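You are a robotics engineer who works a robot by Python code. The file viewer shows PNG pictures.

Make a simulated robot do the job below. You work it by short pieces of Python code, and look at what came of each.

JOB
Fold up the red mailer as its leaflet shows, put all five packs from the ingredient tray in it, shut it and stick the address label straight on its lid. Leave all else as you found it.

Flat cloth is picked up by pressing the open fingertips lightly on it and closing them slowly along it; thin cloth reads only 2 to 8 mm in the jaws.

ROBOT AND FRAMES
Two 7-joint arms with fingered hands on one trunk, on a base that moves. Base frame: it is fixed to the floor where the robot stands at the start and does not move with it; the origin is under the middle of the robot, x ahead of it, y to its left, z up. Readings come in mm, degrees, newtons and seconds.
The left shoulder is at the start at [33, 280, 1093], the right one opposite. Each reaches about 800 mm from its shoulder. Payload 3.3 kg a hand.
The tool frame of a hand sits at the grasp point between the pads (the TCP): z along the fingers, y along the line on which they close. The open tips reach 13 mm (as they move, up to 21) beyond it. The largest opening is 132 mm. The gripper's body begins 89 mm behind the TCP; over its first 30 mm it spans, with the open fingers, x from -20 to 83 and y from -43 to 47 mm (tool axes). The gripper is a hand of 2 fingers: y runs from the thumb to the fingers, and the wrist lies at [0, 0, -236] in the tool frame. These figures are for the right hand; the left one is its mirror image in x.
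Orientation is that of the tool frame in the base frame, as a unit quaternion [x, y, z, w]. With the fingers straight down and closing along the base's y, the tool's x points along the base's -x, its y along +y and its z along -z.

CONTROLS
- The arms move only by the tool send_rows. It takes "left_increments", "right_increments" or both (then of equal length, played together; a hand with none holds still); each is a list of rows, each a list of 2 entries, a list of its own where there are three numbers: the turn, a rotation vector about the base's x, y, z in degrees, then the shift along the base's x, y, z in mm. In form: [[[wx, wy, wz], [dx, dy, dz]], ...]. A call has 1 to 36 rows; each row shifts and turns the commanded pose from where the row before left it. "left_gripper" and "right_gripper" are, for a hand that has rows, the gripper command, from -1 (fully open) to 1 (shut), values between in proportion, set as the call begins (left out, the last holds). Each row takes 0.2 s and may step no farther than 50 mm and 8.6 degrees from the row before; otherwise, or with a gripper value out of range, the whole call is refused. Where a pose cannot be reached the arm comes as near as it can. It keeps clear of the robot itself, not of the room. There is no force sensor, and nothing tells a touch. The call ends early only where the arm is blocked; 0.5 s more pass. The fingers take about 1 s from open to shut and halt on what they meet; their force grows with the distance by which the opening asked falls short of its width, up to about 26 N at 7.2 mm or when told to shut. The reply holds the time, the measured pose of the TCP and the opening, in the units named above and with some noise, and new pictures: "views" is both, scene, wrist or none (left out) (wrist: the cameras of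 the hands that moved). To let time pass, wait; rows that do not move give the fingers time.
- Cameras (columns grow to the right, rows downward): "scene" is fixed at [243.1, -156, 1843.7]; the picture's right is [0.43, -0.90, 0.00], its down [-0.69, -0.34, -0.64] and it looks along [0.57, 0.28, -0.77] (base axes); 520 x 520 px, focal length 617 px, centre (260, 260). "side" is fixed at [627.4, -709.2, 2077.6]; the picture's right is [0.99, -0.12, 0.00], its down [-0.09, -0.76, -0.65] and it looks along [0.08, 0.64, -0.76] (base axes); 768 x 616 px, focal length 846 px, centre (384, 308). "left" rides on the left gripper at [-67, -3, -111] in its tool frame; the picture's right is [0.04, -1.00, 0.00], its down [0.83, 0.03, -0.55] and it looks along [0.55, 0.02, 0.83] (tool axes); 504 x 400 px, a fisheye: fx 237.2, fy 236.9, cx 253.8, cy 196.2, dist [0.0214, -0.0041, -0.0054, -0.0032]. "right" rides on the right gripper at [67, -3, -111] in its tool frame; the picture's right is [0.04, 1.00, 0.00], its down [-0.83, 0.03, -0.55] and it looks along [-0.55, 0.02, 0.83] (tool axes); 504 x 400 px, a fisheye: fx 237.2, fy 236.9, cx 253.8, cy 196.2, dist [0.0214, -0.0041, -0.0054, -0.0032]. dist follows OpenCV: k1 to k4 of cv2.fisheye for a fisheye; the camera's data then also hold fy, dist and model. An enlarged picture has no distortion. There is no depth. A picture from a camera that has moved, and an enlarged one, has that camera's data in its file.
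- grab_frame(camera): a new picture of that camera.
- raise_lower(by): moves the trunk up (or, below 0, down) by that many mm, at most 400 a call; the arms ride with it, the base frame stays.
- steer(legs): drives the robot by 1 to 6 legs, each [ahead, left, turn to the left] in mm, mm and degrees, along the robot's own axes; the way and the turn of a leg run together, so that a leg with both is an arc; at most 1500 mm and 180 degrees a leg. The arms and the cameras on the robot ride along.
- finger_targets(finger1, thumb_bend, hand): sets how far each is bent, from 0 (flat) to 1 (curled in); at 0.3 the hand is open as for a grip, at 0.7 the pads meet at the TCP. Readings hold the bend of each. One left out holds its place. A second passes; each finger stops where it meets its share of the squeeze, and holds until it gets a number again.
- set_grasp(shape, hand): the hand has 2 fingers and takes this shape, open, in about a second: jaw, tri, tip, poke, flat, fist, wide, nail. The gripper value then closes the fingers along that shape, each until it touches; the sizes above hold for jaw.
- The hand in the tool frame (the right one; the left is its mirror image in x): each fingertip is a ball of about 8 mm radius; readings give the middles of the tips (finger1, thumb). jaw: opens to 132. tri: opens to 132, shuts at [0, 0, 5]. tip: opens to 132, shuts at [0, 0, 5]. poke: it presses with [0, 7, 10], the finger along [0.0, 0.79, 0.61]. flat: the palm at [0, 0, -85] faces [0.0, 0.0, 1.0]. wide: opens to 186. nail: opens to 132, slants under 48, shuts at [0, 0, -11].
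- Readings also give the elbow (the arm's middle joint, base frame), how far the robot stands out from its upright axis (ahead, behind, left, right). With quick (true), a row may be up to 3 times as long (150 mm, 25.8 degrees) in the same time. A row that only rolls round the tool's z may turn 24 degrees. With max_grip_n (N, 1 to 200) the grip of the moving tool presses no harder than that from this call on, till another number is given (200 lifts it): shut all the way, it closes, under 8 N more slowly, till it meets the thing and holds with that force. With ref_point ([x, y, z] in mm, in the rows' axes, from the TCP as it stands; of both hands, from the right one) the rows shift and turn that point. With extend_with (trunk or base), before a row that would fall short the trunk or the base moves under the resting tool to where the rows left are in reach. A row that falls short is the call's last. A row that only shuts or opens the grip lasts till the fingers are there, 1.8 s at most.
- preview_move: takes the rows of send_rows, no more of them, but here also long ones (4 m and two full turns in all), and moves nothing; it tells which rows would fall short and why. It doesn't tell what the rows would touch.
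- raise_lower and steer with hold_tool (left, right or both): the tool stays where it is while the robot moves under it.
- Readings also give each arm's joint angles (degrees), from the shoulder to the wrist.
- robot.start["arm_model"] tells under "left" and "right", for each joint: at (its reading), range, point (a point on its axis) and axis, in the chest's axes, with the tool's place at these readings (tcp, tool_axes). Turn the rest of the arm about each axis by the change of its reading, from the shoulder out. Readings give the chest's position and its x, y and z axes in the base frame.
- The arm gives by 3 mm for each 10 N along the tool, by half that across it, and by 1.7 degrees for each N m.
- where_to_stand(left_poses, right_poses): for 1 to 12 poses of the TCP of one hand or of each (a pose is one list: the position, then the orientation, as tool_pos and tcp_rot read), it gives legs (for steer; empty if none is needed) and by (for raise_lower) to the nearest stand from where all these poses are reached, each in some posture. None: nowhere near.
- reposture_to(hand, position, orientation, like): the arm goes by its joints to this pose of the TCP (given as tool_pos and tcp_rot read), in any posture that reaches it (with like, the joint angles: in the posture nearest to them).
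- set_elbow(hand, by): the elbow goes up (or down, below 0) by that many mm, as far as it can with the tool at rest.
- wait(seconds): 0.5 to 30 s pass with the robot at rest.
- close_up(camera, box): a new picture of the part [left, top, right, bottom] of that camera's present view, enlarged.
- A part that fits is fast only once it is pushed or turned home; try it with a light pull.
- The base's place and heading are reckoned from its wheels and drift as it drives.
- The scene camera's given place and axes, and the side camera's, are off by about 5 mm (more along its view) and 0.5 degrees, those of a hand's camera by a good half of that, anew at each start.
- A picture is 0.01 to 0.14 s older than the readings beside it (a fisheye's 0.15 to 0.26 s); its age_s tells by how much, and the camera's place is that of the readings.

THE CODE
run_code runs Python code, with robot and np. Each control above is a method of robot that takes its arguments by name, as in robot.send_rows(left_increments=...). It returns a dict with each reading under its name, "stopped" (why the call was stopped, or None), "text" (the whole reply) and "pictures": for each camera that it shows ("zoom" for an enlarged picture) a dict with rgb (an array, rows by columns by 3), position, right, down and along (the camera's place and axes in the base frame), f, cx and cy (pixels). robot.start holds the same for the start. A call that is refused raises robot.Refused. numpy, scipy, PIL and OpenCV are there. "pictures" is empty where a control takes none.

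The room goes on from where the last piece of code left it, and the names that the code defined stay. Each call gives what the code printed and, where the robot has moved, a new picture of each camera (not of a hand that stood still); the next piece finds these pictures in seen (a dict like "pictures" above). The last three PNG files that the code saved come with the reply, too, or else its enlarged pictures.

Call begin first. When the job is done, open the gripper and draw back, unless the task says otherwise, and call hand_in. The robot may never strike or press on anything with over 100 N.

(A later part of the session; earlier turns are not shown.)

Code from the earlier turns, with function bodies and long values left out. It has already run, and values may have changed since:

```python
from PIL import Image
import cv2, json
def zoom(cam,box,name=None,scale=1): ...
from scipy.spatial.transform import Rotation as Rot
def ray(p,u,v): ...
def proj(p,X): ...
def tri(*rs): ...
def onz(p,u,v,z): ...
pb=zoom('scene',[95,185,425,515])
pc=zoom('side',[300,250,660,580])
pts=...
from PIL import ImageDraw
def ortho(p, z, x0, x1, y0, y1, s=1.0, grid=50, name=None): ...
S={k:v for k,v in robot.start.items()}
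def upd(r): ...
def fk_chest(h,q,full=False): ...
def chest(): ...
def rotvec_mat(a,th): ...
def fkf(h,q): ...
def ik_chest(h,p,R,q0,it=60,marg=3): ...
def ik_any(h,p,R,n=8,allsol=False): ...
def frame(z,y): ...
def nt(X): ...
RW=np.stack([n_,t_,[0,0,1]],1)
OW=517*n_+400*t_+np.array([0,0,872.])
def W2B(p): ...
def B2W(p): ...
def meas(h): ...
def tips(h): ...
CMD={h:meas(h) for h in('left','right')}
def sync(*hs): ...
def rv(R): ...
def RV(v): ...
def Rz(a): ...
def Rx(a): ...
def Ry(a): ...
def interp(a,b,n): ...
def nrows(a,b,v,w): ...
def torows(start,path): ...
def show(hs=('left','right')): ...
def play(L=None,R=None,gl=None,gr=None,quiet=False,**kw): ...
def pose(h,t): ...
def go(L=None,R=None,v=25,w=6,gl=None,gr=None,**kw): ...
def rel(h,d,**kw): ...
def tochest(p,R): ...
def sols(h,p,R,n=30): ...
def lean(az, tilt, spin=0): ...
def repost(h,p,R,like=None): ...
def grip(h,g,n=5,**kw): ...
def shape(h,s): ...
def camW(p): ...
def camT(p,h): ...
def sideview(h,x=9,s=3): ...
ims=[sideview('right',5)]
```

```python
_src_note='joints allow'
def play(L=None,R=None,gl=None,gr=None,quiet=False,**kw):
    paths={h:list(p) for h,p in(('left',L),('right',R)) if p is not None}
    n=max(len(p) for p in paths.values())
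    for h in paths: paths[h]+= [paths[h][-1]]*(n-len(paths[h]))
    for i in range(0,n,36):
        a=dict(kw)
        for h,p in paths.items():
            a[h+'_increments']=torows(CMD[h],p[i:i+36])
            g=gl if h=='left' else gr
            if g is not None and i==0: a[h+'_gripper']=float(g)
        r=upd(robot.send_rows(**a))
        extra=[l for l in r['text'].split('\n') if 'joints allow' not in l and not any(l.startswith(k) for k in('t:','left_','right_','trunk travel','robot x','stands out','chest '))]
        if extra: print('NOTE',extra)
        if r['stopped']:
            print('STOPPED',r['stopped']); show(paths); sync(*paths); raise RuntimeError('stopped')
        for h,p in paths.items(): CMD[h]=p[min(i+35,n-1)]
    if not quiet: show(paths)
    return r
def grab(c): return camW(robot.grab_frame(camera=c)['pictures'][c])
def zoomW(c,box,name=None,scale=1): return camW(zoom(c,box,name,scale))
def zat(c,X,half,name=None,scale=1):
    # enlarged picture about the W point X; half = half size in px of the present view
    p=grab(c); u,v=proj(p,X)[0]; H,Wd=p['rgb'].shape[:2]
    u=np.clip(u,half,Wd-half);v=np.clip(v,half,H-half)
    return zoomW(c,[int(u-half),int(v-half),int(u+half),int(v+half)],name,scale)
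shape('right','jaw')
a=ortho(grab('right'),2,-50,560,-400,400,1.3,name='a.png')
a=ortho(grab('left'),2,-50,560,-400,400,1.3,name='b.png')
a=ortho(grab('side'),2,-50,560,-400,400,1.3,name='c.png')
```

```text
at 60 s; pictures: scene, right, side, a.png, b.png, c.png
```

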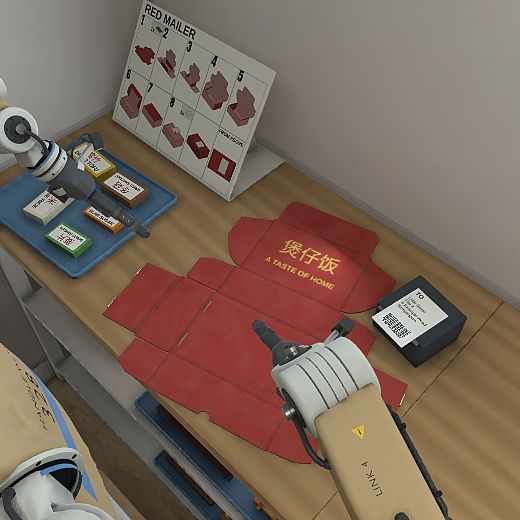

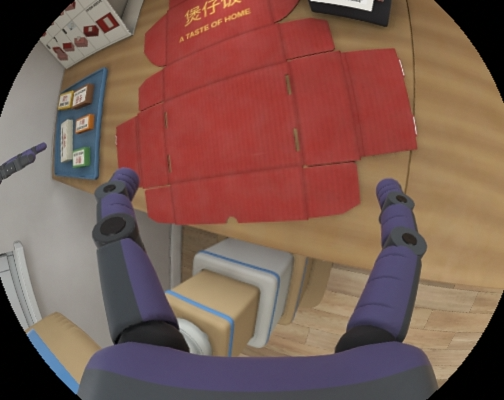

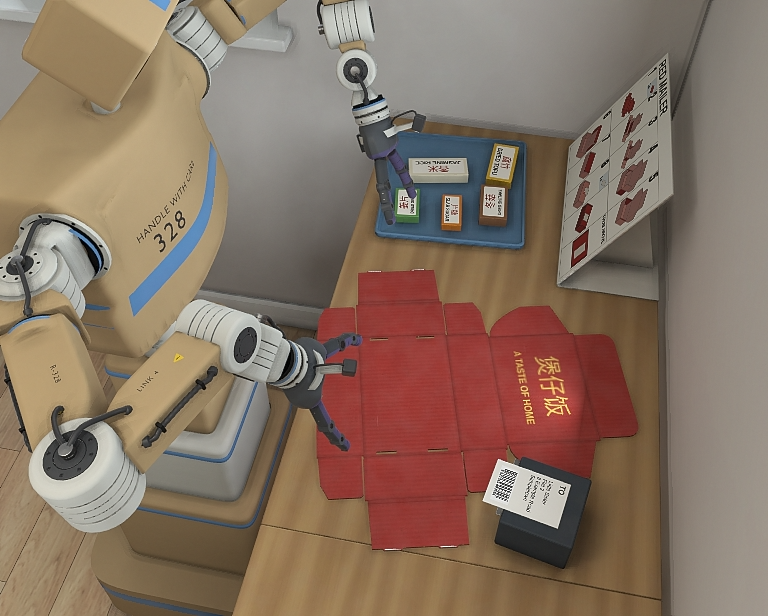

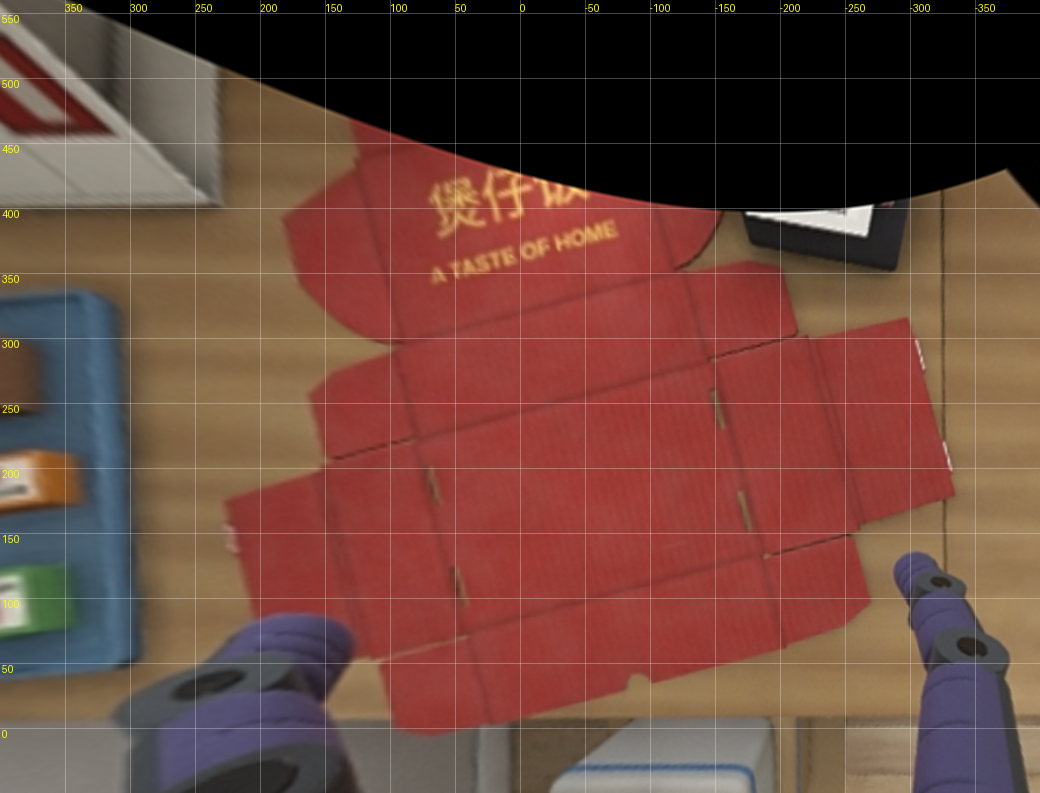

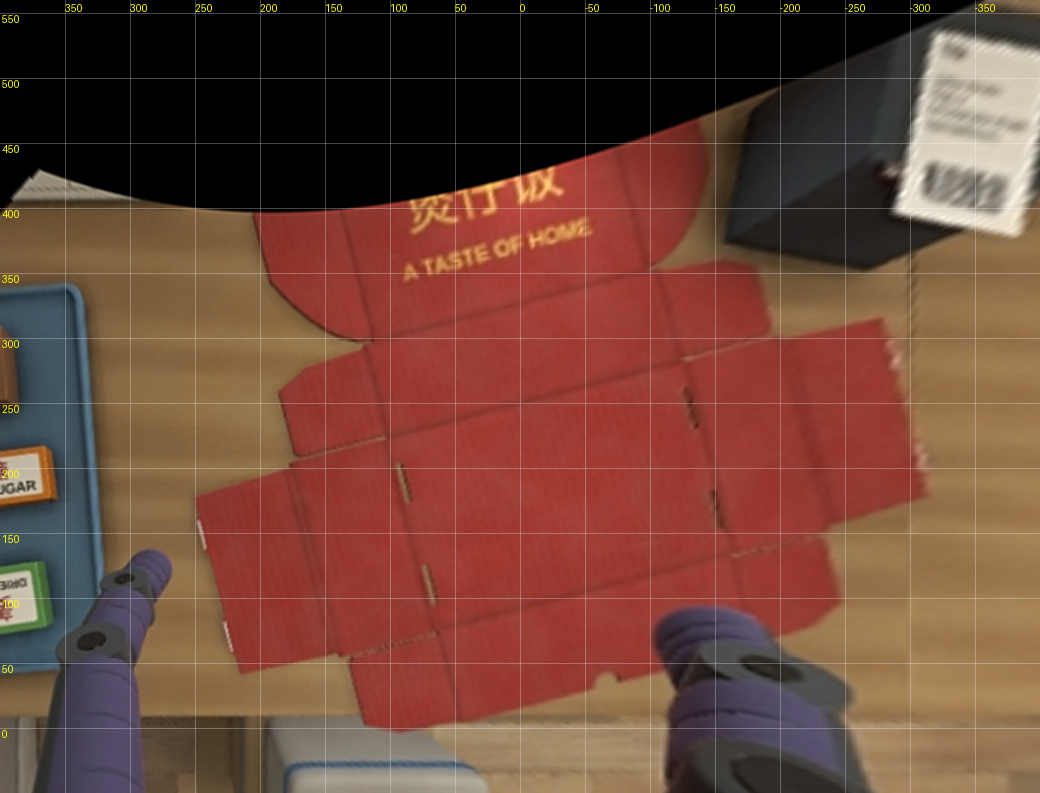

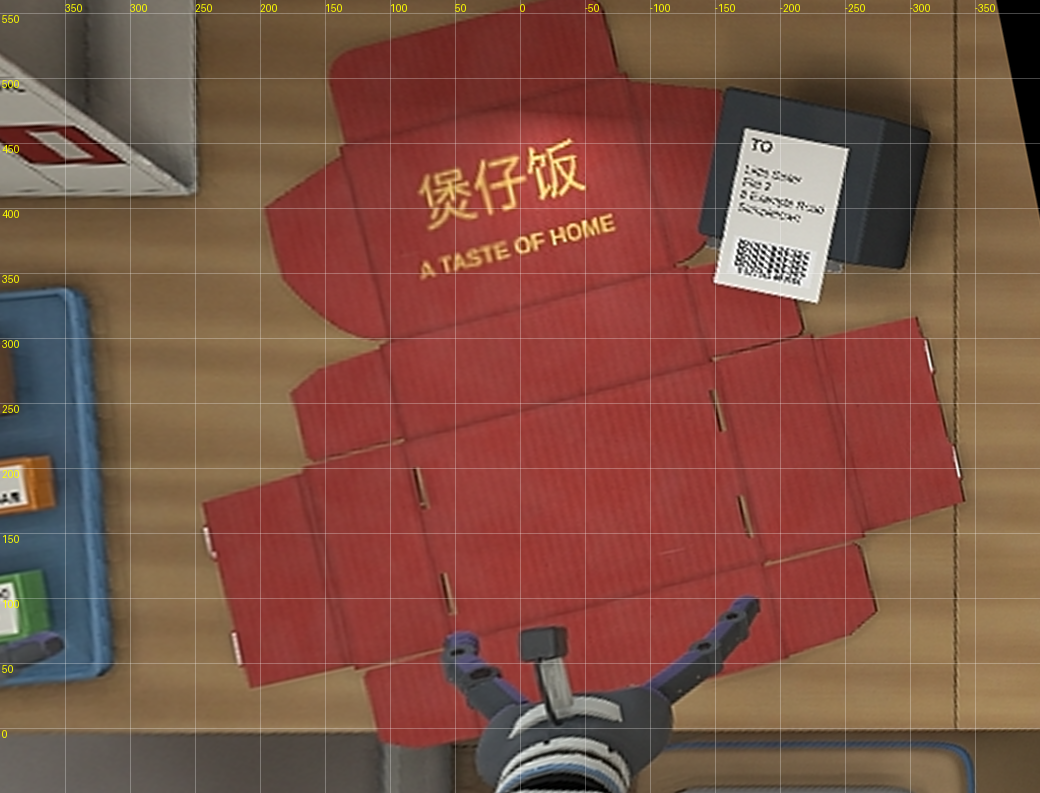

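```python
go(R=([60,-310,40],lean(0,15,180)),gr=1)
def probe(h,d,n,thr=0.8,verbose=True):
    d=np.array(d,float);u=d/np.linalg.norm(d);e0=(meas(h)[0]-CMD[h][0])@u
    for i in range(n):
        rel(h,d,quiet=True)
        e=(meas(h)[0]-CMD[h][0])@u-e0
        if verbose: print(CMD[h][0],meas(h)[0],round(e,2),tips(h).ravel())
        if e<-thr: return True
    return False
go(R=[60,-310,14])
probe('right',[0,0,-1.5],16)
```

```text
right p [  58.7 -312.2   37.8] err [-1.3 -2.2 -2.2] rot [0.3 0.  0. ] w 83.2 tips [  60.3 -359.1   33.    59.9 -261.8   33.6] q [  79   56  -99  127  -72  -30 -113]
right p [  59.4 -310.1   14.2] err [-0.6 -0.1  0.2] rot [-0.1 -0.3  0.1] w 56.0 tips [  60.6 -343.2    9.3   60.7 -270.     9.1] q [  79   54 -104  124  -67  -33 -115]
[  60.  -310.    12.5] [  59.  -309.3   12. ] 0.7 [  59.9 -331.1    7.8   59.8 -281.2    7.3]
[  60. -310.   11.] [  59.6 -311.4   10.1] 1.1 [  61.5 -322.     4.6   60.2 -295.6    5.4]
[  60.  -310.     9.5] [  59.5 -311.3    7.5] 2.2 [  60.  -315.4    2.8   61.1 -304.3    2.5]
[  60. -310.    8.] [  59.3 -309.6    7.1] 1.1 [  59.8 -313.7    2.4   60.8 -303.     3.6]
[  60.  -310.     6.5] [  59.  -310.8    5.1] 1.6 [  59.4 -315.     0.4   60.4 -304.3    1.6]
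[  60. -310.    5.] [  59.8 -309.6    4.3] 0.9 [  60.3 -313.7   -0.4   61.3 -303.     0.8]
[  60.  -310.     3.5] [  58.5 -309.5    2.7] 1.0 [  59.  -313.6   -2.    60.  -302.9   -0.8]
[  60. -310.    2.] [  58.7 -309.8    2.4] -0.2 [  59.2 -313.9   -2.3   60.2 -303.2   -1.1]
[  60.  -310.     0.5] [  58.7 -309.8    2.3] -1.6 [  59.2 -313.9   -2.4   60.2 -303.2   -1.1]
at 69 s; pictures: scene, right, side
```

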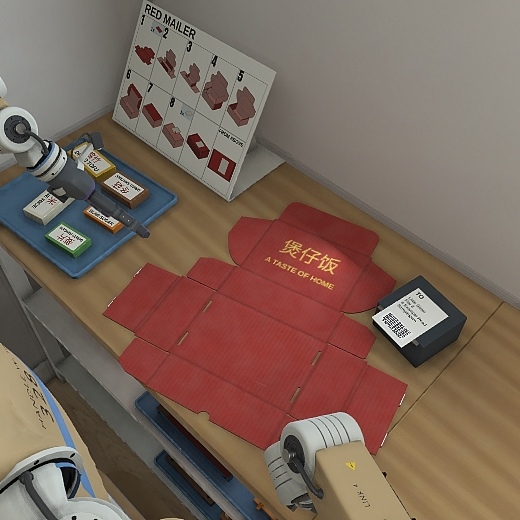

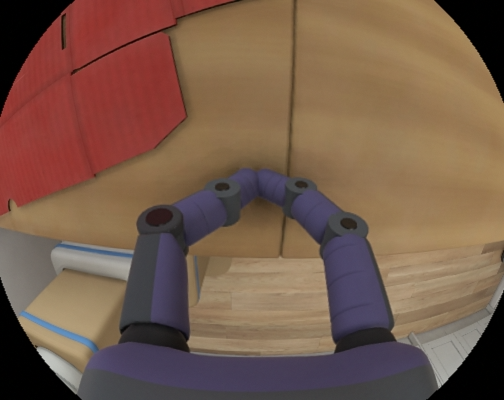

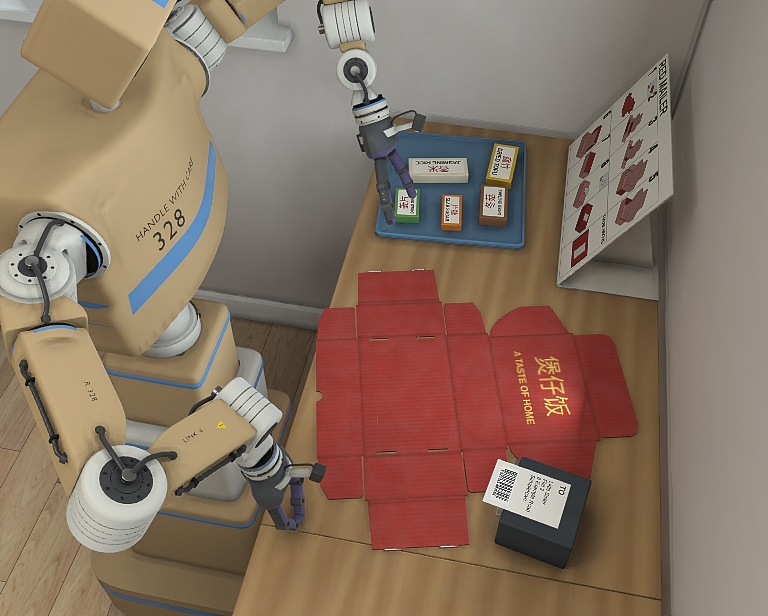

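```python
rel('right',[0,0,10])
def rezero(d):
    global OW
    d=np.array(d,float); OW=OW+RW@d
    for h in CMD: CMD[h]=(CMD[h][0]-d,CMD[h][1])
rezero([0,0,-10.5])
zoom('right',[70,0,230,160],'a.png',2)
ortho(grab('right'),2,-30,200,-400,-100,3,grid=20,name='b.png')
```

```text
right p [  60.6 -310.3    9.1] err [ 0.6 -0.3 -1.4] rot [-0.1 -0.2  0.1] w 0.0 tips [  61.  -314.4    4.4   62.  -303.7    5.6] q [  78   54 -103  123  -67  -33 -116]
at 69 s; pictures: scene, right, side, a.png, b.png
```

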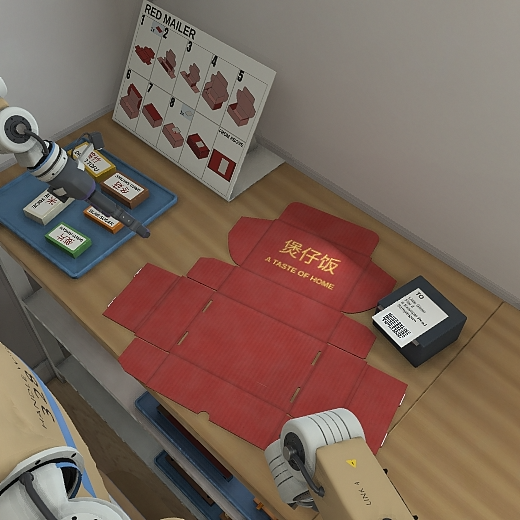

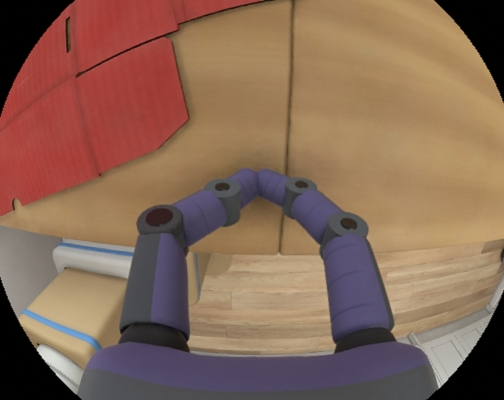

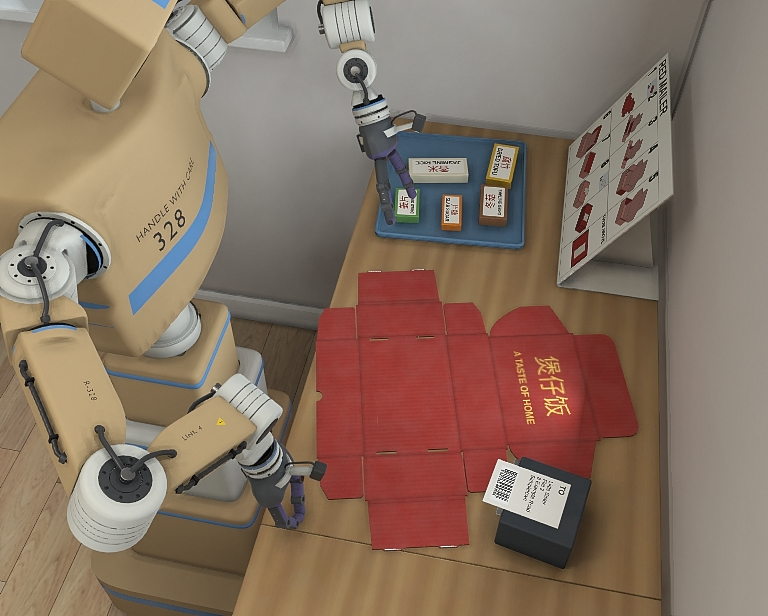

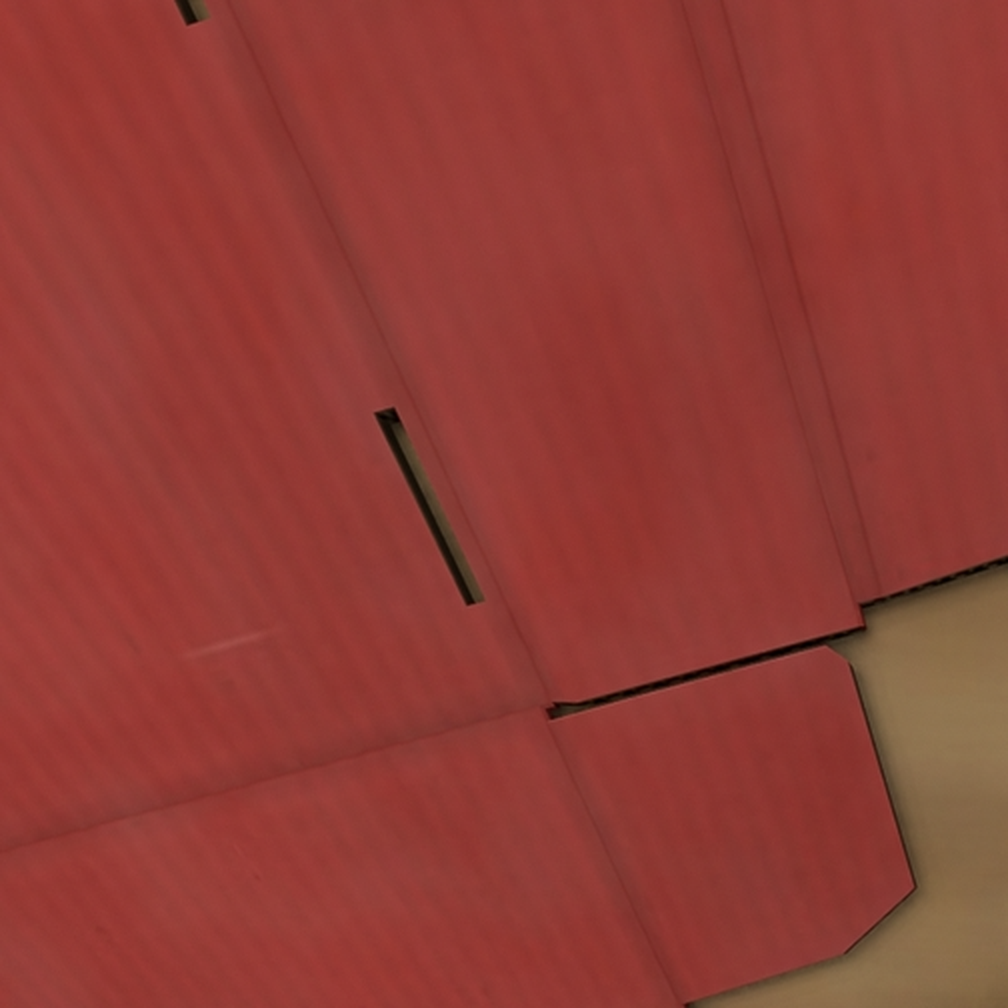

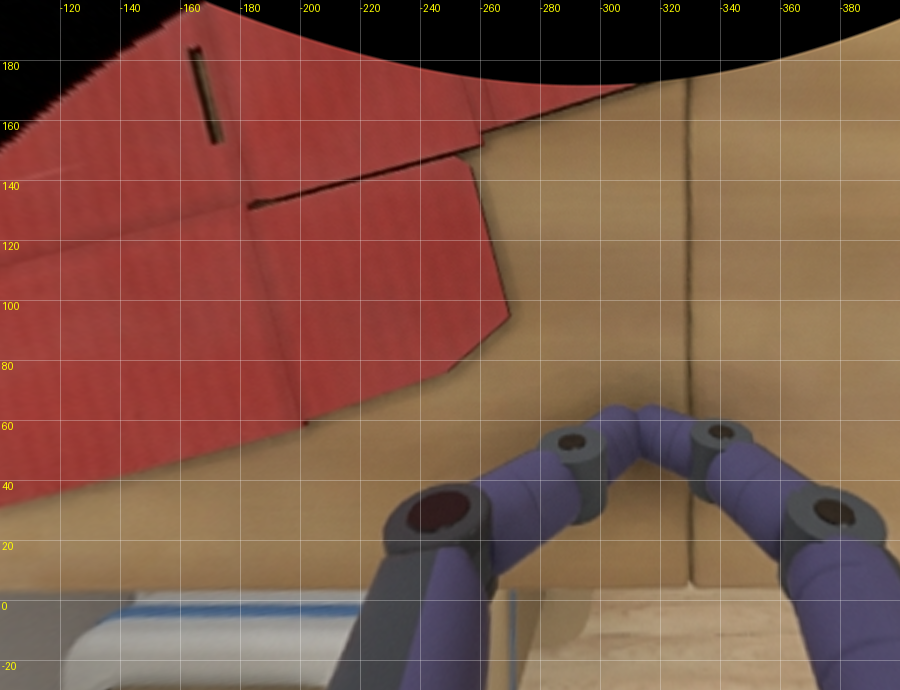

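```python
VIEWS=[]
def snap(h):
    upd(robot.wait(seconds=0.5)); r=upd(robot.grab_frame(camera=h)); VIEWS.append((h,camW(r['pictures'][h])))
go(R=[60,-310,120],quiet=True)
go(L=([100,300,220],lean(-45,25,0)),gl=-1,gr=-1)
for p,R in [([130,-180,120],lean(20,25,180)),([230,-100,130],lean(20,45,180)),([170,-60,100],lean(60,40,230)),([150,-150,130],lean(60,25,270)),([200,-200,160],lean(20,30,140)),([100,-50,160],lean(60,45,200))]:
    go(R=(p,R),v=40,w=8); snap('right')
go(R=([100,-350,200],lean(30,25,180)),v=40,w=8)
for p,R in [([130,150,120],lean(-20,25,0)),([230,60,130],lean(-20,45,0)),([170,20,100],lean(-60,40,-50)),([150,100,130],lean(-60,25,-90)),([200,150,160],lean(-20,30,40)),([100,0,160],lean(-60,45,-20))]:
    go(L=(p,R),v=40,w=8); snap('left')
go(L=([100,300,200],lean(-30,25,0)),v=40,w=8)
```

```text
left p [ 99.4 299.8 222.8] err [-0.6 -0.2  2.8] rot [-0.2 -0.  -0.1] w 131.8 tips [104.1 368.5 195.8  97.4 227.7 240.4] q [ 130   65 -122  127  -60    9 -117]
right p [  59.9 -309.7  121.9] err [-0.1  0.3  1.9] rot [-0.  -0.1 -0. ] w 131.8 tips [  61.3 -383.1  116.1   61.6 -234.5  117.5] q [ 104   54 -110  136  -76  -16 -100]
right p [ 126.9 -178.3  119.4] err [-3.1  1.7 -0.6] rot [-0.3  0.  -0.2] w 131.1 tips [ 130.9 -250.8  104.3  126.9 -104.   124.6] q [ 100   33 -109  124  -65  -25  -92]
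right p [231.6 -98.4 128.9] err [ 1.6  1.6 -1.1] rot [ 0.2 -0.   0.1] w 131.1 tips [ 242.2 -168.5  107.   228.   -25.3  143. ] q [  92   24 -110  107  -44  -42 -109]
right p [169.6 -60.2  97.4] err [-0.4 -0.2 -2.6] rot [-0.  -0.  -0.1] w 131.1 tips [ 229.5 -102.3   85.1  112.9  -12.1  101.2] q [  93   30 -118  105  -24  -12 -162]
NOTE ['right hand out of reach, approached as far as the arm can: row 4 (row 4: joint 3, 7 at its end (1 is at the shoulder); short by 5.0 mm and 2.0 degrees)']
right p [ 157.3 -115.6  118.3] err [  7.3  34.4 -11.7] rot [  8.5   4.4 -13.1] w 131.1 tips [ 229.  -134.4  122.    87.8  -92.1  105. ] q [ 117   21 -146  109  -11    0 -172]
right p [ 205.8 -165.2  150.8] err [ 5.8 34.8 -9.2] rot [  3.6  -0.8 -15.8] w 131.1 tips [ 156.7 -203.7  110.7  260.6 -125.3  181.8] q [ 106   25 -113  110  -61  -24  -40]
right p [106.  -15.7 148.1] err [  6.   34.3 -11.9] rot [  6.5   4.8 -13.6] w 131.3 tips [123.5 -71.3 102.2  93.   46.7 186.7] q [  94   28 -116  125  -24  -38 -108]
right p [ 105.8 -313.7  189.3] err [  5.8  36.3 -10.7] rot [  5.1  -1.9 -15.4] w 131.3 tips [  92.7 -381.6  162.5  123.5 -243.4  206.7] q [ 124   68 -123  135  -59  -12 -100]
left p [130.6 150.7 118.7] err [ 0.6  0.7 -1.3] rot [-0.2  0.2 -0.1] w 131.8 tips [134.6 222.9 103.  130.4  76.7 124.9] q [ 107   23 -121  121  -54  -22  -88]
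left p [229.3  62.4 130.8] err [-0.7  2.4  0.8] rot [0.1 0.1 0.2] w 131.8 tips [239.1 132.5 109.1 226.2 -10.4 145. ] q [ 100   11 -121  103  -42  -39  -95]
left p [172.   18.9 100.8] err [ 2.  -1.1  0.8] rot [ 0.2 -0.4 -0.1] w 131.8 tips [231.6  61.1  88.9 115.5 -29.1 104.6] q [  98   17 -129  100  -15  -13 -153]
NOTE ['left hand out of reach, approached as far as the arm can: row 6 (row 6: joint 3, 7 at its end (1 is at the shoulder); short by 14.0 mm and 7.0 degrees)']
left p [152.1  86.9 125.9] err [  2.1 -13.1  -4.1] rot [-3.5  1.7  5.3] w 131.8 tips [225.1  95.7 134.2  81.1  74.2 108.2] q [ 118   11 -146  106  -12    1 -173]
left p [200.5 137.1 155.3] err [  0.5 -12.9  -4.7] rot [-1.4 -0.3  6.7] w 131.8 tips [157.6 183.9 117.4 248.5  88.3 184.3] q [ 106   21 -115  108  -56  -21  -49]
left p [103.3 -12.5 153.9] err [  3.3 -12.5  -6.1] rot [-2.7  2.1  5.7] w 131.8 tips [130.1  42.9 112.8  80.2 -74.4 187.8] q [  97   20 -118  120  -23  -33 -111]
left p [101.4 285.9 193.6] err [  1.4 -14.1  -6.4] rot [-2.3 -0.8  6. ] w 131.8 tips [ 98.8 356.1 170.4 108.  213.2 207.5] q [ 125   60 -124  135  -57   -9 -103]
at 106 s; pictures: scene, right, left, side
```

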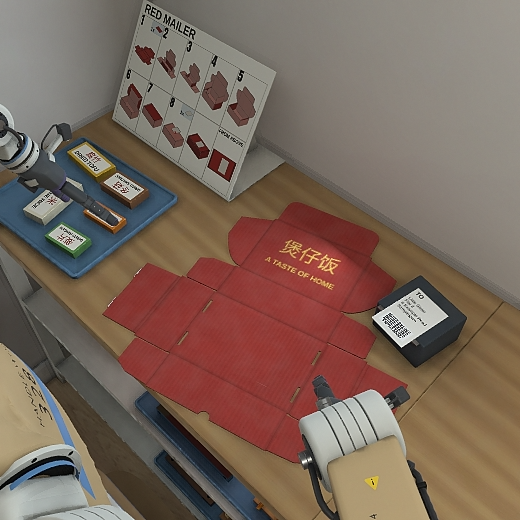

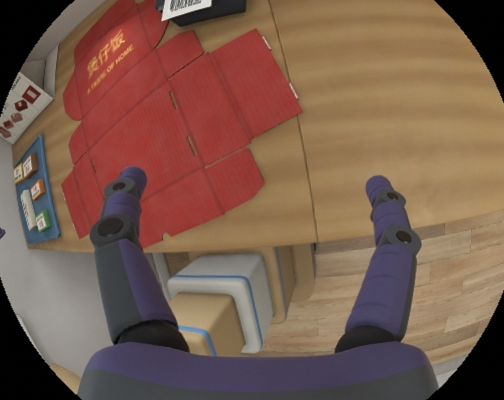

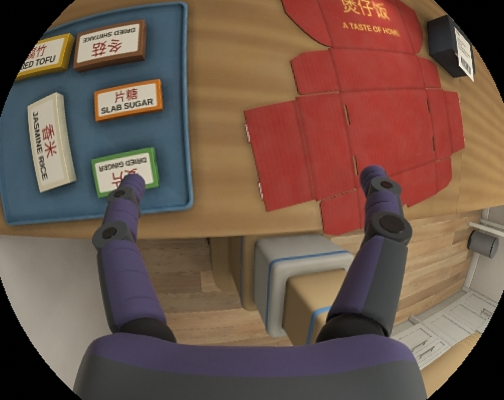

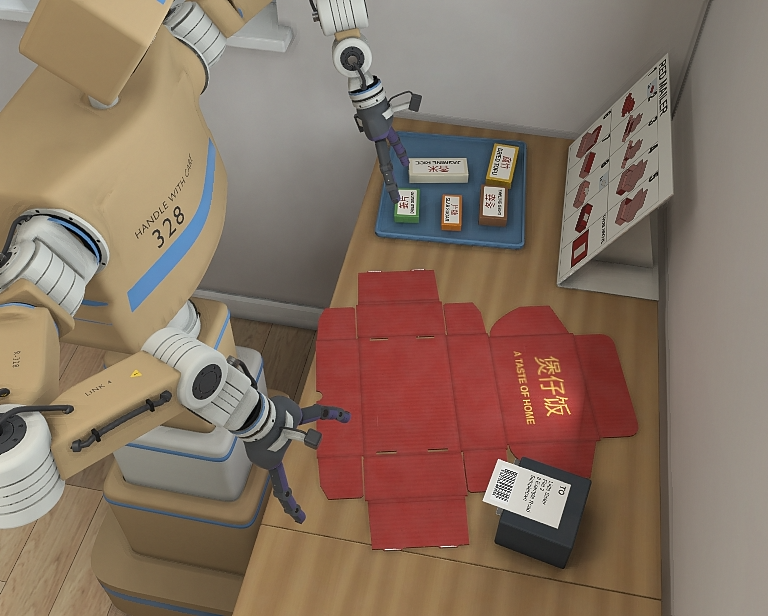

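```python
upd(robot.wait(seconds=0.5)); sync()
r=robot.preview_move(right_increments=[[[0,0,0],[0,0,10]]]); print({k:v for k,v in r.items() if k!='pictures'})
r=robot.preview_move(right_increments=[[[0,0,0],[40,0,0]]]*20); print({k:v for k,v in r.items() if k!='pictures'})
# redness mask based alignment
def redmask(rgb):
    a=rgb.astype(np.float32); return np.clip(((a[...,0]-a[...,1])/(a[...,0]+a[...,1]+1)-0.2)/0.2,0,1)
VIEWS+= [('side',grab('side')),('scene',camW(robot.start['pictures']['scene'])),('side',camW(robot.start['pictures']['side']))]
ims=[np.array(ortho(p,2,-30,560,-380,300,0.5,grid=0)) for h,p in VIEWS]
Image.fromarray(np.vstack([np.hstack(ims[i:i+5]) for i in(0,5,10)])).save('a.png')
```

```text
{'stopped': None, 'text': 'every row is in reach\nright fingertips at the last pose, as now bent (base frame): [[585.0, -174.0, 1035.0], [658.0, -52.0, 1078.0]]', 'every row is in reach': '', 'right fingertips at the last pose, as now bent (base frame)': [[585.0, -174.0, 1035.0], [658.0, -52.0, 1078.0]]}
{'stopped': None, 'text': 'right hand would fall short: row 8, 9, 10, 11, 12, 13, 14, 15, 16, 17, 18, 19, 20 (row 8: joint 3 at its end (1 is at the shoulder); short by 6.0 mm and 0.0 degrees; no clear posture reaches the last pose from here; it does with the base 600.0 mm ahead and 0.0 to the left; with extend_with the robot looks for a place from which the rows are in reach)\nright fingertips at the last pose, as now bent (base frame): [[1385.0, -174.0, 1025.0], [1458.0, -52.0, 1068.0]]', 'right hand would fall short': 'row 8, 9, 10, 11, 12, 13, 14, 15, 16, 17, 18, 19, 20 (row 8: joint 3 at its end (1 is at the shoulder); short by 6.0 mm and 0.0 degrees; no clear posture reaches the last pose from here; it does with the base 600.0 mm ahead and 0.0 to the left; with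 extend_with the robot looks for a place from which the rows are in reach)', 'right fingertips at the last pose, as now bent (base frame)': [[1385.0, -174.0, 1025.0], [1458.0, -52.0, 1068.0]]}
at 107 s; pictures: scene, side, a.png
```

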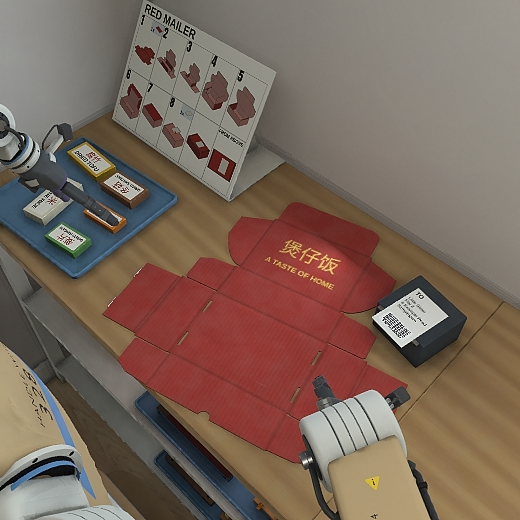

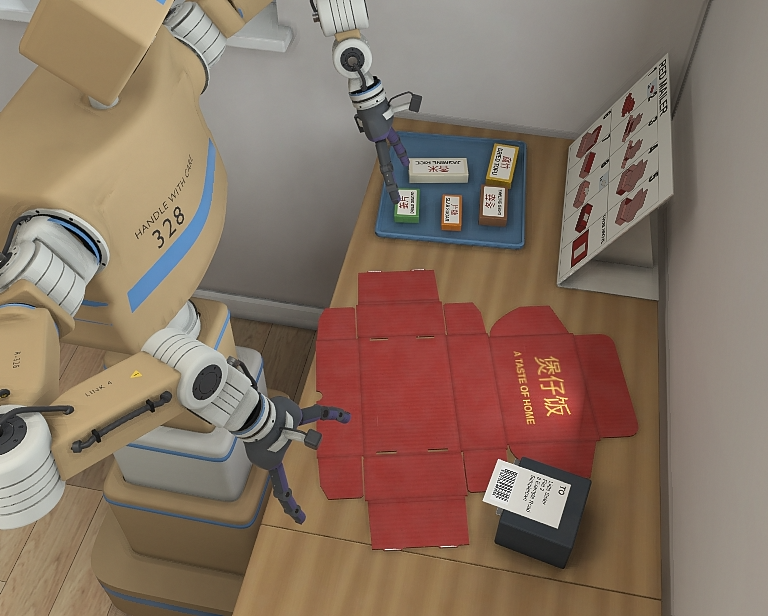

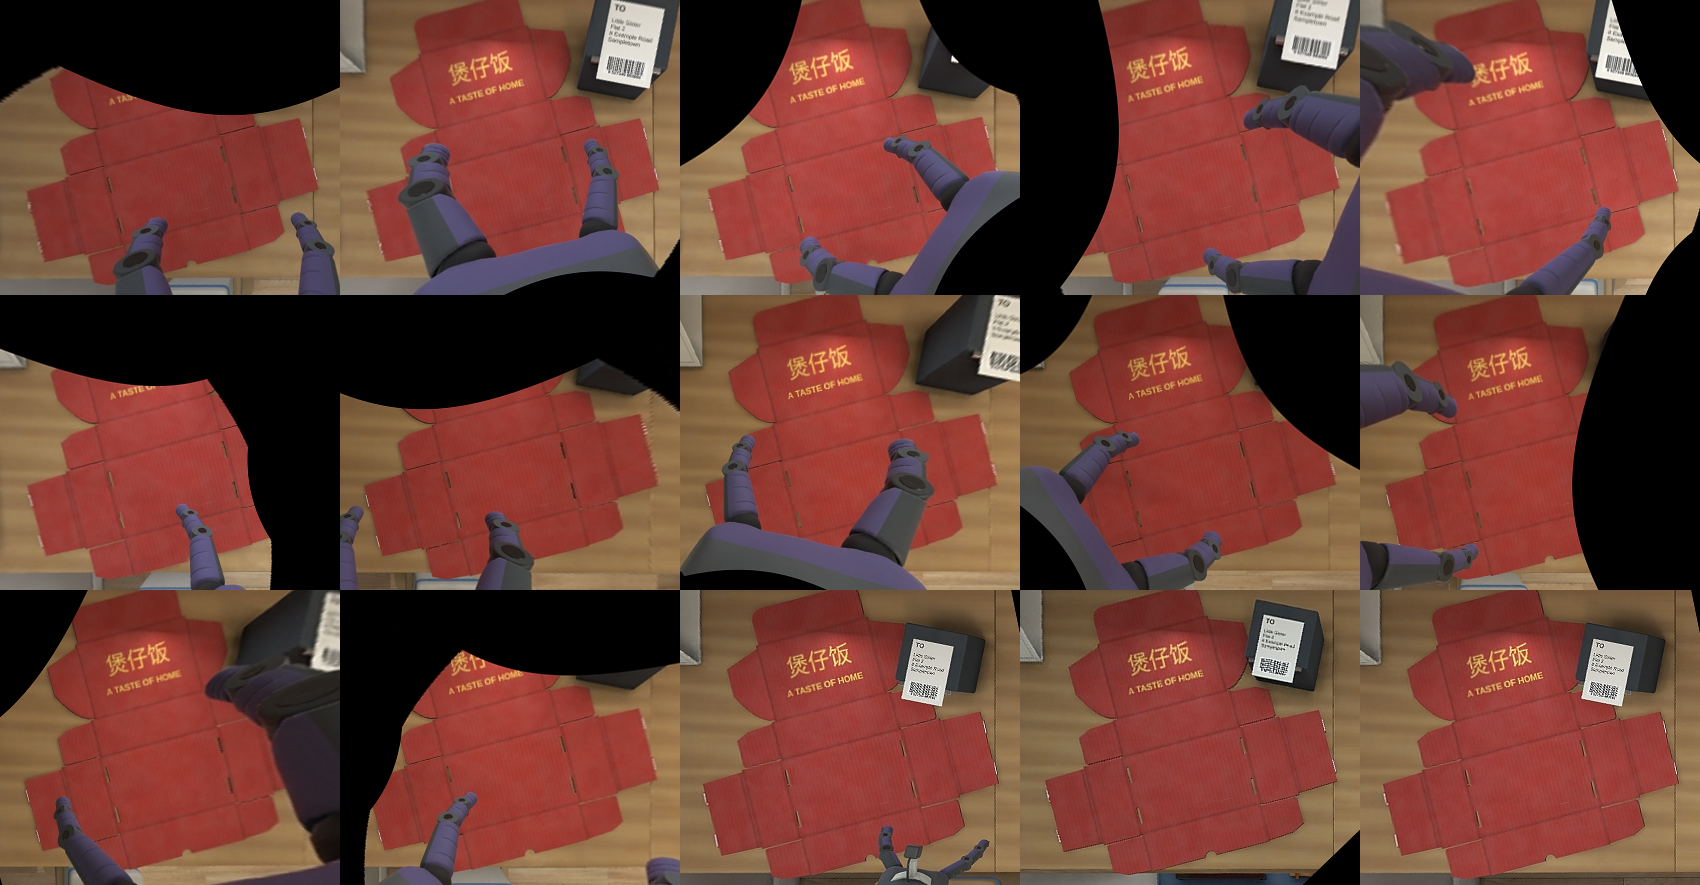

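```python
from scipy.optimize import least_squares
X0,X1,Y0,Y1,SS=-40,580,-380,300,2
def feat_img(p):
    im=np.array(ortho(p,2,X0,X1,Y0,Y1,SS,grid=0)).astype(np.float32)
    return cv2.GaussianBlur((im[...,1]-im[...,0])/(im[...,0]+im[...,1]+1),(0,0),1.5),im
refs=[camW(pc),camW(pb)]
ref,refim=feat_img(refs[0])
m=np.ones(ref.shape,np.uint8); m[:int((X1-310)*SS),int((Y1+120)*SS):]=0; m[int((X1-25)*SS):]=0; m[:int((X1-380)*SS),:int((Y1-220)*SS)]=0
m[:40]=0;m[:,:40]=0;m[:,-40:]=0
pts_=cv2.goodFeaturesToTrack(ref,60,0.02,30,mask=m,blockSize=15)[:,0].round().astype(int)
obs=[]
allv=VIEWS+[('side',refs[0]),('scene',refs[1])]
for vi,(h,p) in enumerate(allv):
    f,im=feat_img(p); c=0
    for k,(u,v) in enumerate(pts_):
        r_=24;s_=22
        if u<r_+s_ or v<r_+s_: continue
        t=ref[v-r_:v+r_+1,u-r_:u+r_+1]; w=f[v-r_-s_:v+r_+s_+1,u-r_-s_:u+r_+s_+1]
        if w.shape!=(2*(r_+s_)+1,)*2: continue
        cc=cv2.matchTemplate(w,t,cv2.TM_CCOEFF_NORMED); _,mx,_,(a,b)=cv2.minMaxLoc(cc)
        if mx<0.9 or min(a,b)==0 or max(a,b)==2*s_: continue
        da=0.5*(cc[b,a-1]-cc[b,a+1])/(cc[b,a-1]-2*cc[b,a]+cc[b,a+1]);db=0.5*(cc[b-1,a]-cc[b+1,a])/(cc[b-1,a]-2*cc[b,a]+cc[b+1,a])
        X=np.array([X1-(v+b+db-s_+.5)/SS,Y1-(u+a+da-s_+.5)/SS,2]); d=X-p['position']; d/=np.linalg.norm(d)
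        Rc=np.stack([p['right'],p['down'],p['along']],1)
        obs.append((vi,k,np.linalg.solve(Rc,d)));c+=1
    print(h,c,end='; ')
names=['right','left','side','scene']
VI=np.array([o[0] for o in obs]);KI=np.array([o[1] for o in obs]);D=np.array([o[2] for o in obs])
CI=np.array([names.index(allv[i][0]) for i in VI]);PO=np.array([allv[i][1]['position'] for i in VI]);RC=np.array([np.stack([allv[i][1][k] for k in('right','down','along')],1) for i in VI])
def hit(x):
    c=x.reshape(4,6); Rr=Rot.from_rotvec(c[:,:3],degrees=True).as_matrix()
    d=np.einsum('nij,njk,nk->ni',RC,Rr[CI],D); o=PO+np.einsum('nij,nj->ni',RC,c[CI,3:])
    return (o+d*((2-o[:,2])/d[:,2])[:,None])[:,:2]
def res(x):
    H=hit(x); mu=np.array([H[KI==k].mean(0) if (KI==k).any() else [0,0] for k in range(len(pts_))])
    sig=np.array([[.3]*3+[3]*3]*2+[[1]*3+[15]*3]*2)
    return np.r_[((H-mu[KI])/0.7).ravel(),(x.reshape(4,6)/sig).ravel()]
print('\nbefore',np.sqrt((res(np.zeros(24))[:-24]**2).mean())*.7)
sol=least_squares(res,np.zeros(24),loss='soft_l1'); print('after',np.sqrt((res(sol.x)[:-24]**2).mean())*.7,np.median(abs(res(sol.x)[:-24]))*.7)
CAL=dict(zip(names,sol.x.reshape(4,6))); print({k:np.round(v,2).tolist() for k,v in CAL.items()})
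```

```text
right 28; right 39; right 37; right 19; right 30; right 22; left 25; left 43; left 39; left 38; left 38; left 29; side 53; scene 51; side 55; side 60; scene 52; 
before 2.6743111860748994
after 1.1929901632616873 0.33715070115002277
{'right': [0.06, -0.14, -0.11, -2.57, -0.65, 0.86], 'left': [-0.05, -0.3, -0.35, 3.14, 0.67, -2.08], 'side': [-0.44, -0.16, -0.21, 10.52, -9.36, 9.49], 'scene': [-0.3, -0.03, -0.35, -0.35, -7.83, -1.92]}
at 107 s; pictures: none, as the robot has not moved
```

```python
def fixcam(q,c):
    q=dict(q); Rc=np.stack([q[k] for k in('right','down','along')],1); x=CAL[c]
    q['position']=q['position']+Rc@x[3:]; Rn=Rc@RV(x[:3])
    q['right'],q['down'],q['along']=Rn.T; return q
def grab(c): return fixcam(camW(robot.grab_frame(camera=c)['pictures'][c]),c)
def zoomW(c,box,name=None,scale=1):
    base=camW(robot.grab_frame(camera=c)['pictures'][c]); z=camW(zoom(c,box,name,scale)); fb=fixcam(base,c)
    Rb=np.stack([base[k] for k in('right','down','along')],1);Rf=np.stack([fb[k] for k in('right','down','along')],1); dR=Rf@np.linalg.inv(Rb)
    z['position']=z['position']+fb['position']-base['position']
    for k in('right','down','along'): z[k]=dR@z[k]
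    return z
def play(L=None,R=None,gl=None,gr=None,quiet=False,check=True,**kw):
    paths={h:list(p) for h,p in(('left',L),('right',R)) if p is not None}
    n=max(len(p) for p in paths.values())
    for h in paths: paths[h]+= [paths[h][-1]]*(n-len(paths[h]))
    for i in range(0,n,36):
        a={}
        for h,p in paths.items(): a[h+'_increments']=torows(CMD[h],p[i:i+36])
        if check and max(np.abs(np.array(v)).sum() for v in a.values())>8:
            pv=robot.preview_move(**a)['text']
            if 'every row is in reach' not in pv: print(pv); raise RuntimeError('out of reach (not moved)')
        for h in paths:
            g=gl if h=='left' else gr
            if g is not None and i==0: a[h+'_gripper']=float(g)
        r=upd(robot.send_rows(**a,**kw))
        extra=[l for l in r['text'].split('\n') if 'joints allow' not in l and not any(l.startswith(k) for k in('t:','left_','right_','trunk travel','robot x','stands out','chest '))]
        if extra: print('NOTE',extra)
        if r['stopped'] or any('out of reach' in l for l in extra):
            print('STOPPED',r['stopped']); show(paths); upd(robot.wait(seconds=0.5)); sync(*paths); raise RuntimeError('stopped')
        for h,p in paths.items(): CMD[h]=p[min(i+35,n-1)]
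    if not quiet: show(paths)
    return r
sidez=fixcam(camW(pc),'side'); scenez=fixcam(camW(pb),'scene')
def camF(p,o,yaw):
    q=dict(p);R=Rz(yaw);q['position']=(p['position']-np.array(o,float))@R
    for k in('right','down','along'): q[k]=p[k]@R
    return q
for k,(a,b) in pts.items():
    print(k,onz(scenez,a[0]/2,a[1]/2,2)[:2],onz(sidez,b[0]/1.5,b[1]/1.5,2)[:2])
```

```text
LoutF [ 36.4 211.9] [ 35.8 213.5]
LoutB [177.4 250.7] [177.8 250.5]
RoutF [ 181.8 -333.8] [ 180.9 -333.8]
RoutB [ 323.  -295.8] [ 323.1 -296.9]
FL [71.1 56. ] [71.  55.6]
BL [227.9  95.2] [227.2  97.2]
FR [ 134.4 -180.6] [ 132.8 -180. ]
BR [ 290.2 -139.8] [ 289.3 -139.5]
fwL [-0.1 35.4] [-2.2 35.5]
fwR [  61.6 -200. ] [  60.  -198.4]
lidL [451.6 146.4] [452.3 147.1]
lidR [511.9 -69. ] [510.2 -71.8]
bwL [299.6 112.8] [299.7 113.9]
bwR [ 363.  -116.5] [ 361.4 -118.4]
earFR [  96.7 -267.2] [ 149.1 -253.2]
at 107 s; pictures: none, as the robot has not moved
```

```python
BO=np.array([180.3,-42,0]);BYAW=14.6
ortho(camF(sidez,BO,BYAW),2,-170,170,-300,0,3.6,grid=10,name='a.png')
ortho(camF(sidez,BO,BYAW),2,-170,400,0,300,2.4,grid=10,name='b.png')
```

```text
at 107 s; pictures: a.png, b.png
```

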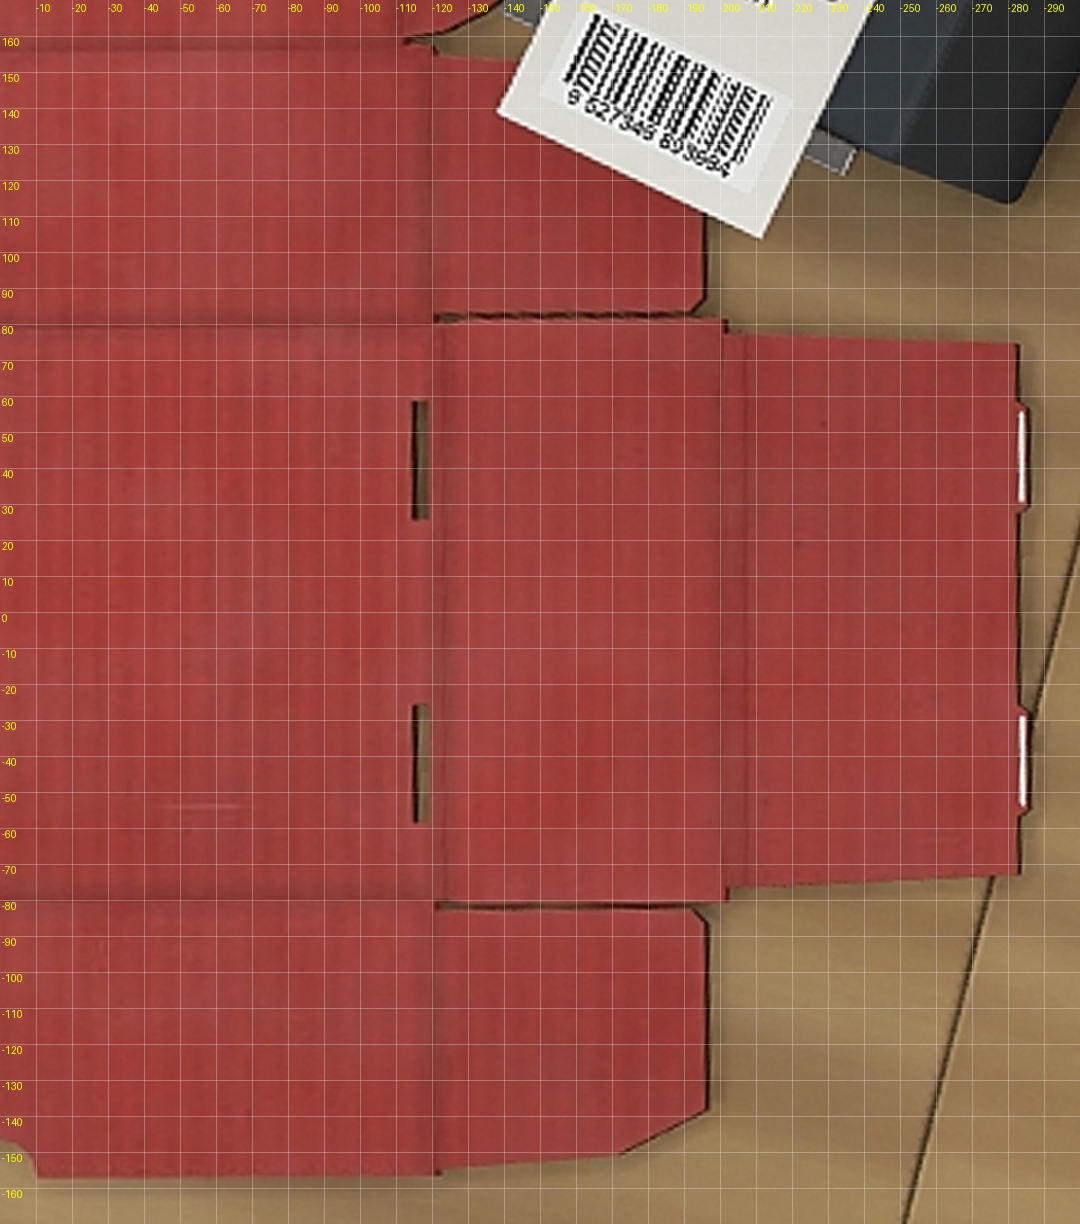

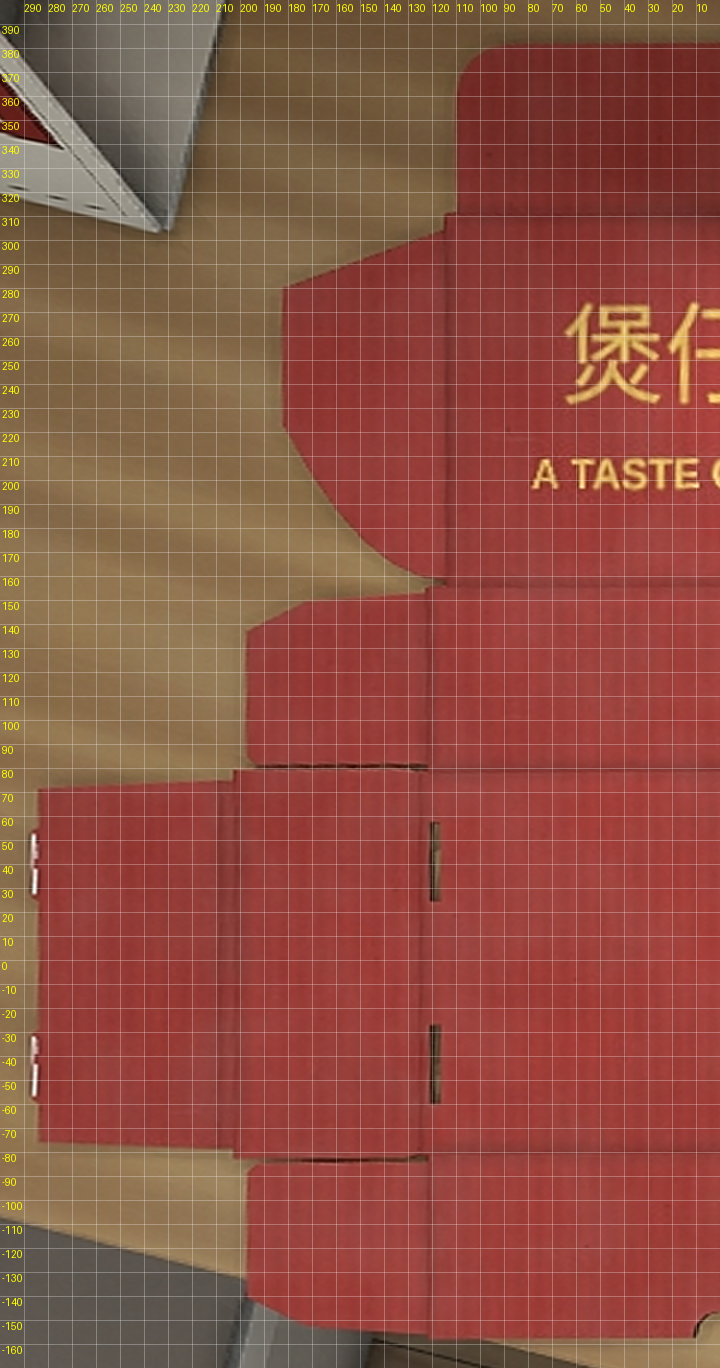

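```python
d1=zoomW('scene',[360,260,480,380],'a.png',2)
d2=zoomW('side',[470,440,610,580],'b.png',1.5)
d3=zoomW('side',[365,115,545,260],'c.png',1.5)
print(d1['rgb'].shape,d2['rgb'].shape,d3['rgb'].shape)
```

```text
(520, 520, 3) (616, 768, 3) (616, 768, 3)
at 107 s; pictures: a.png, b.png, c.png
```

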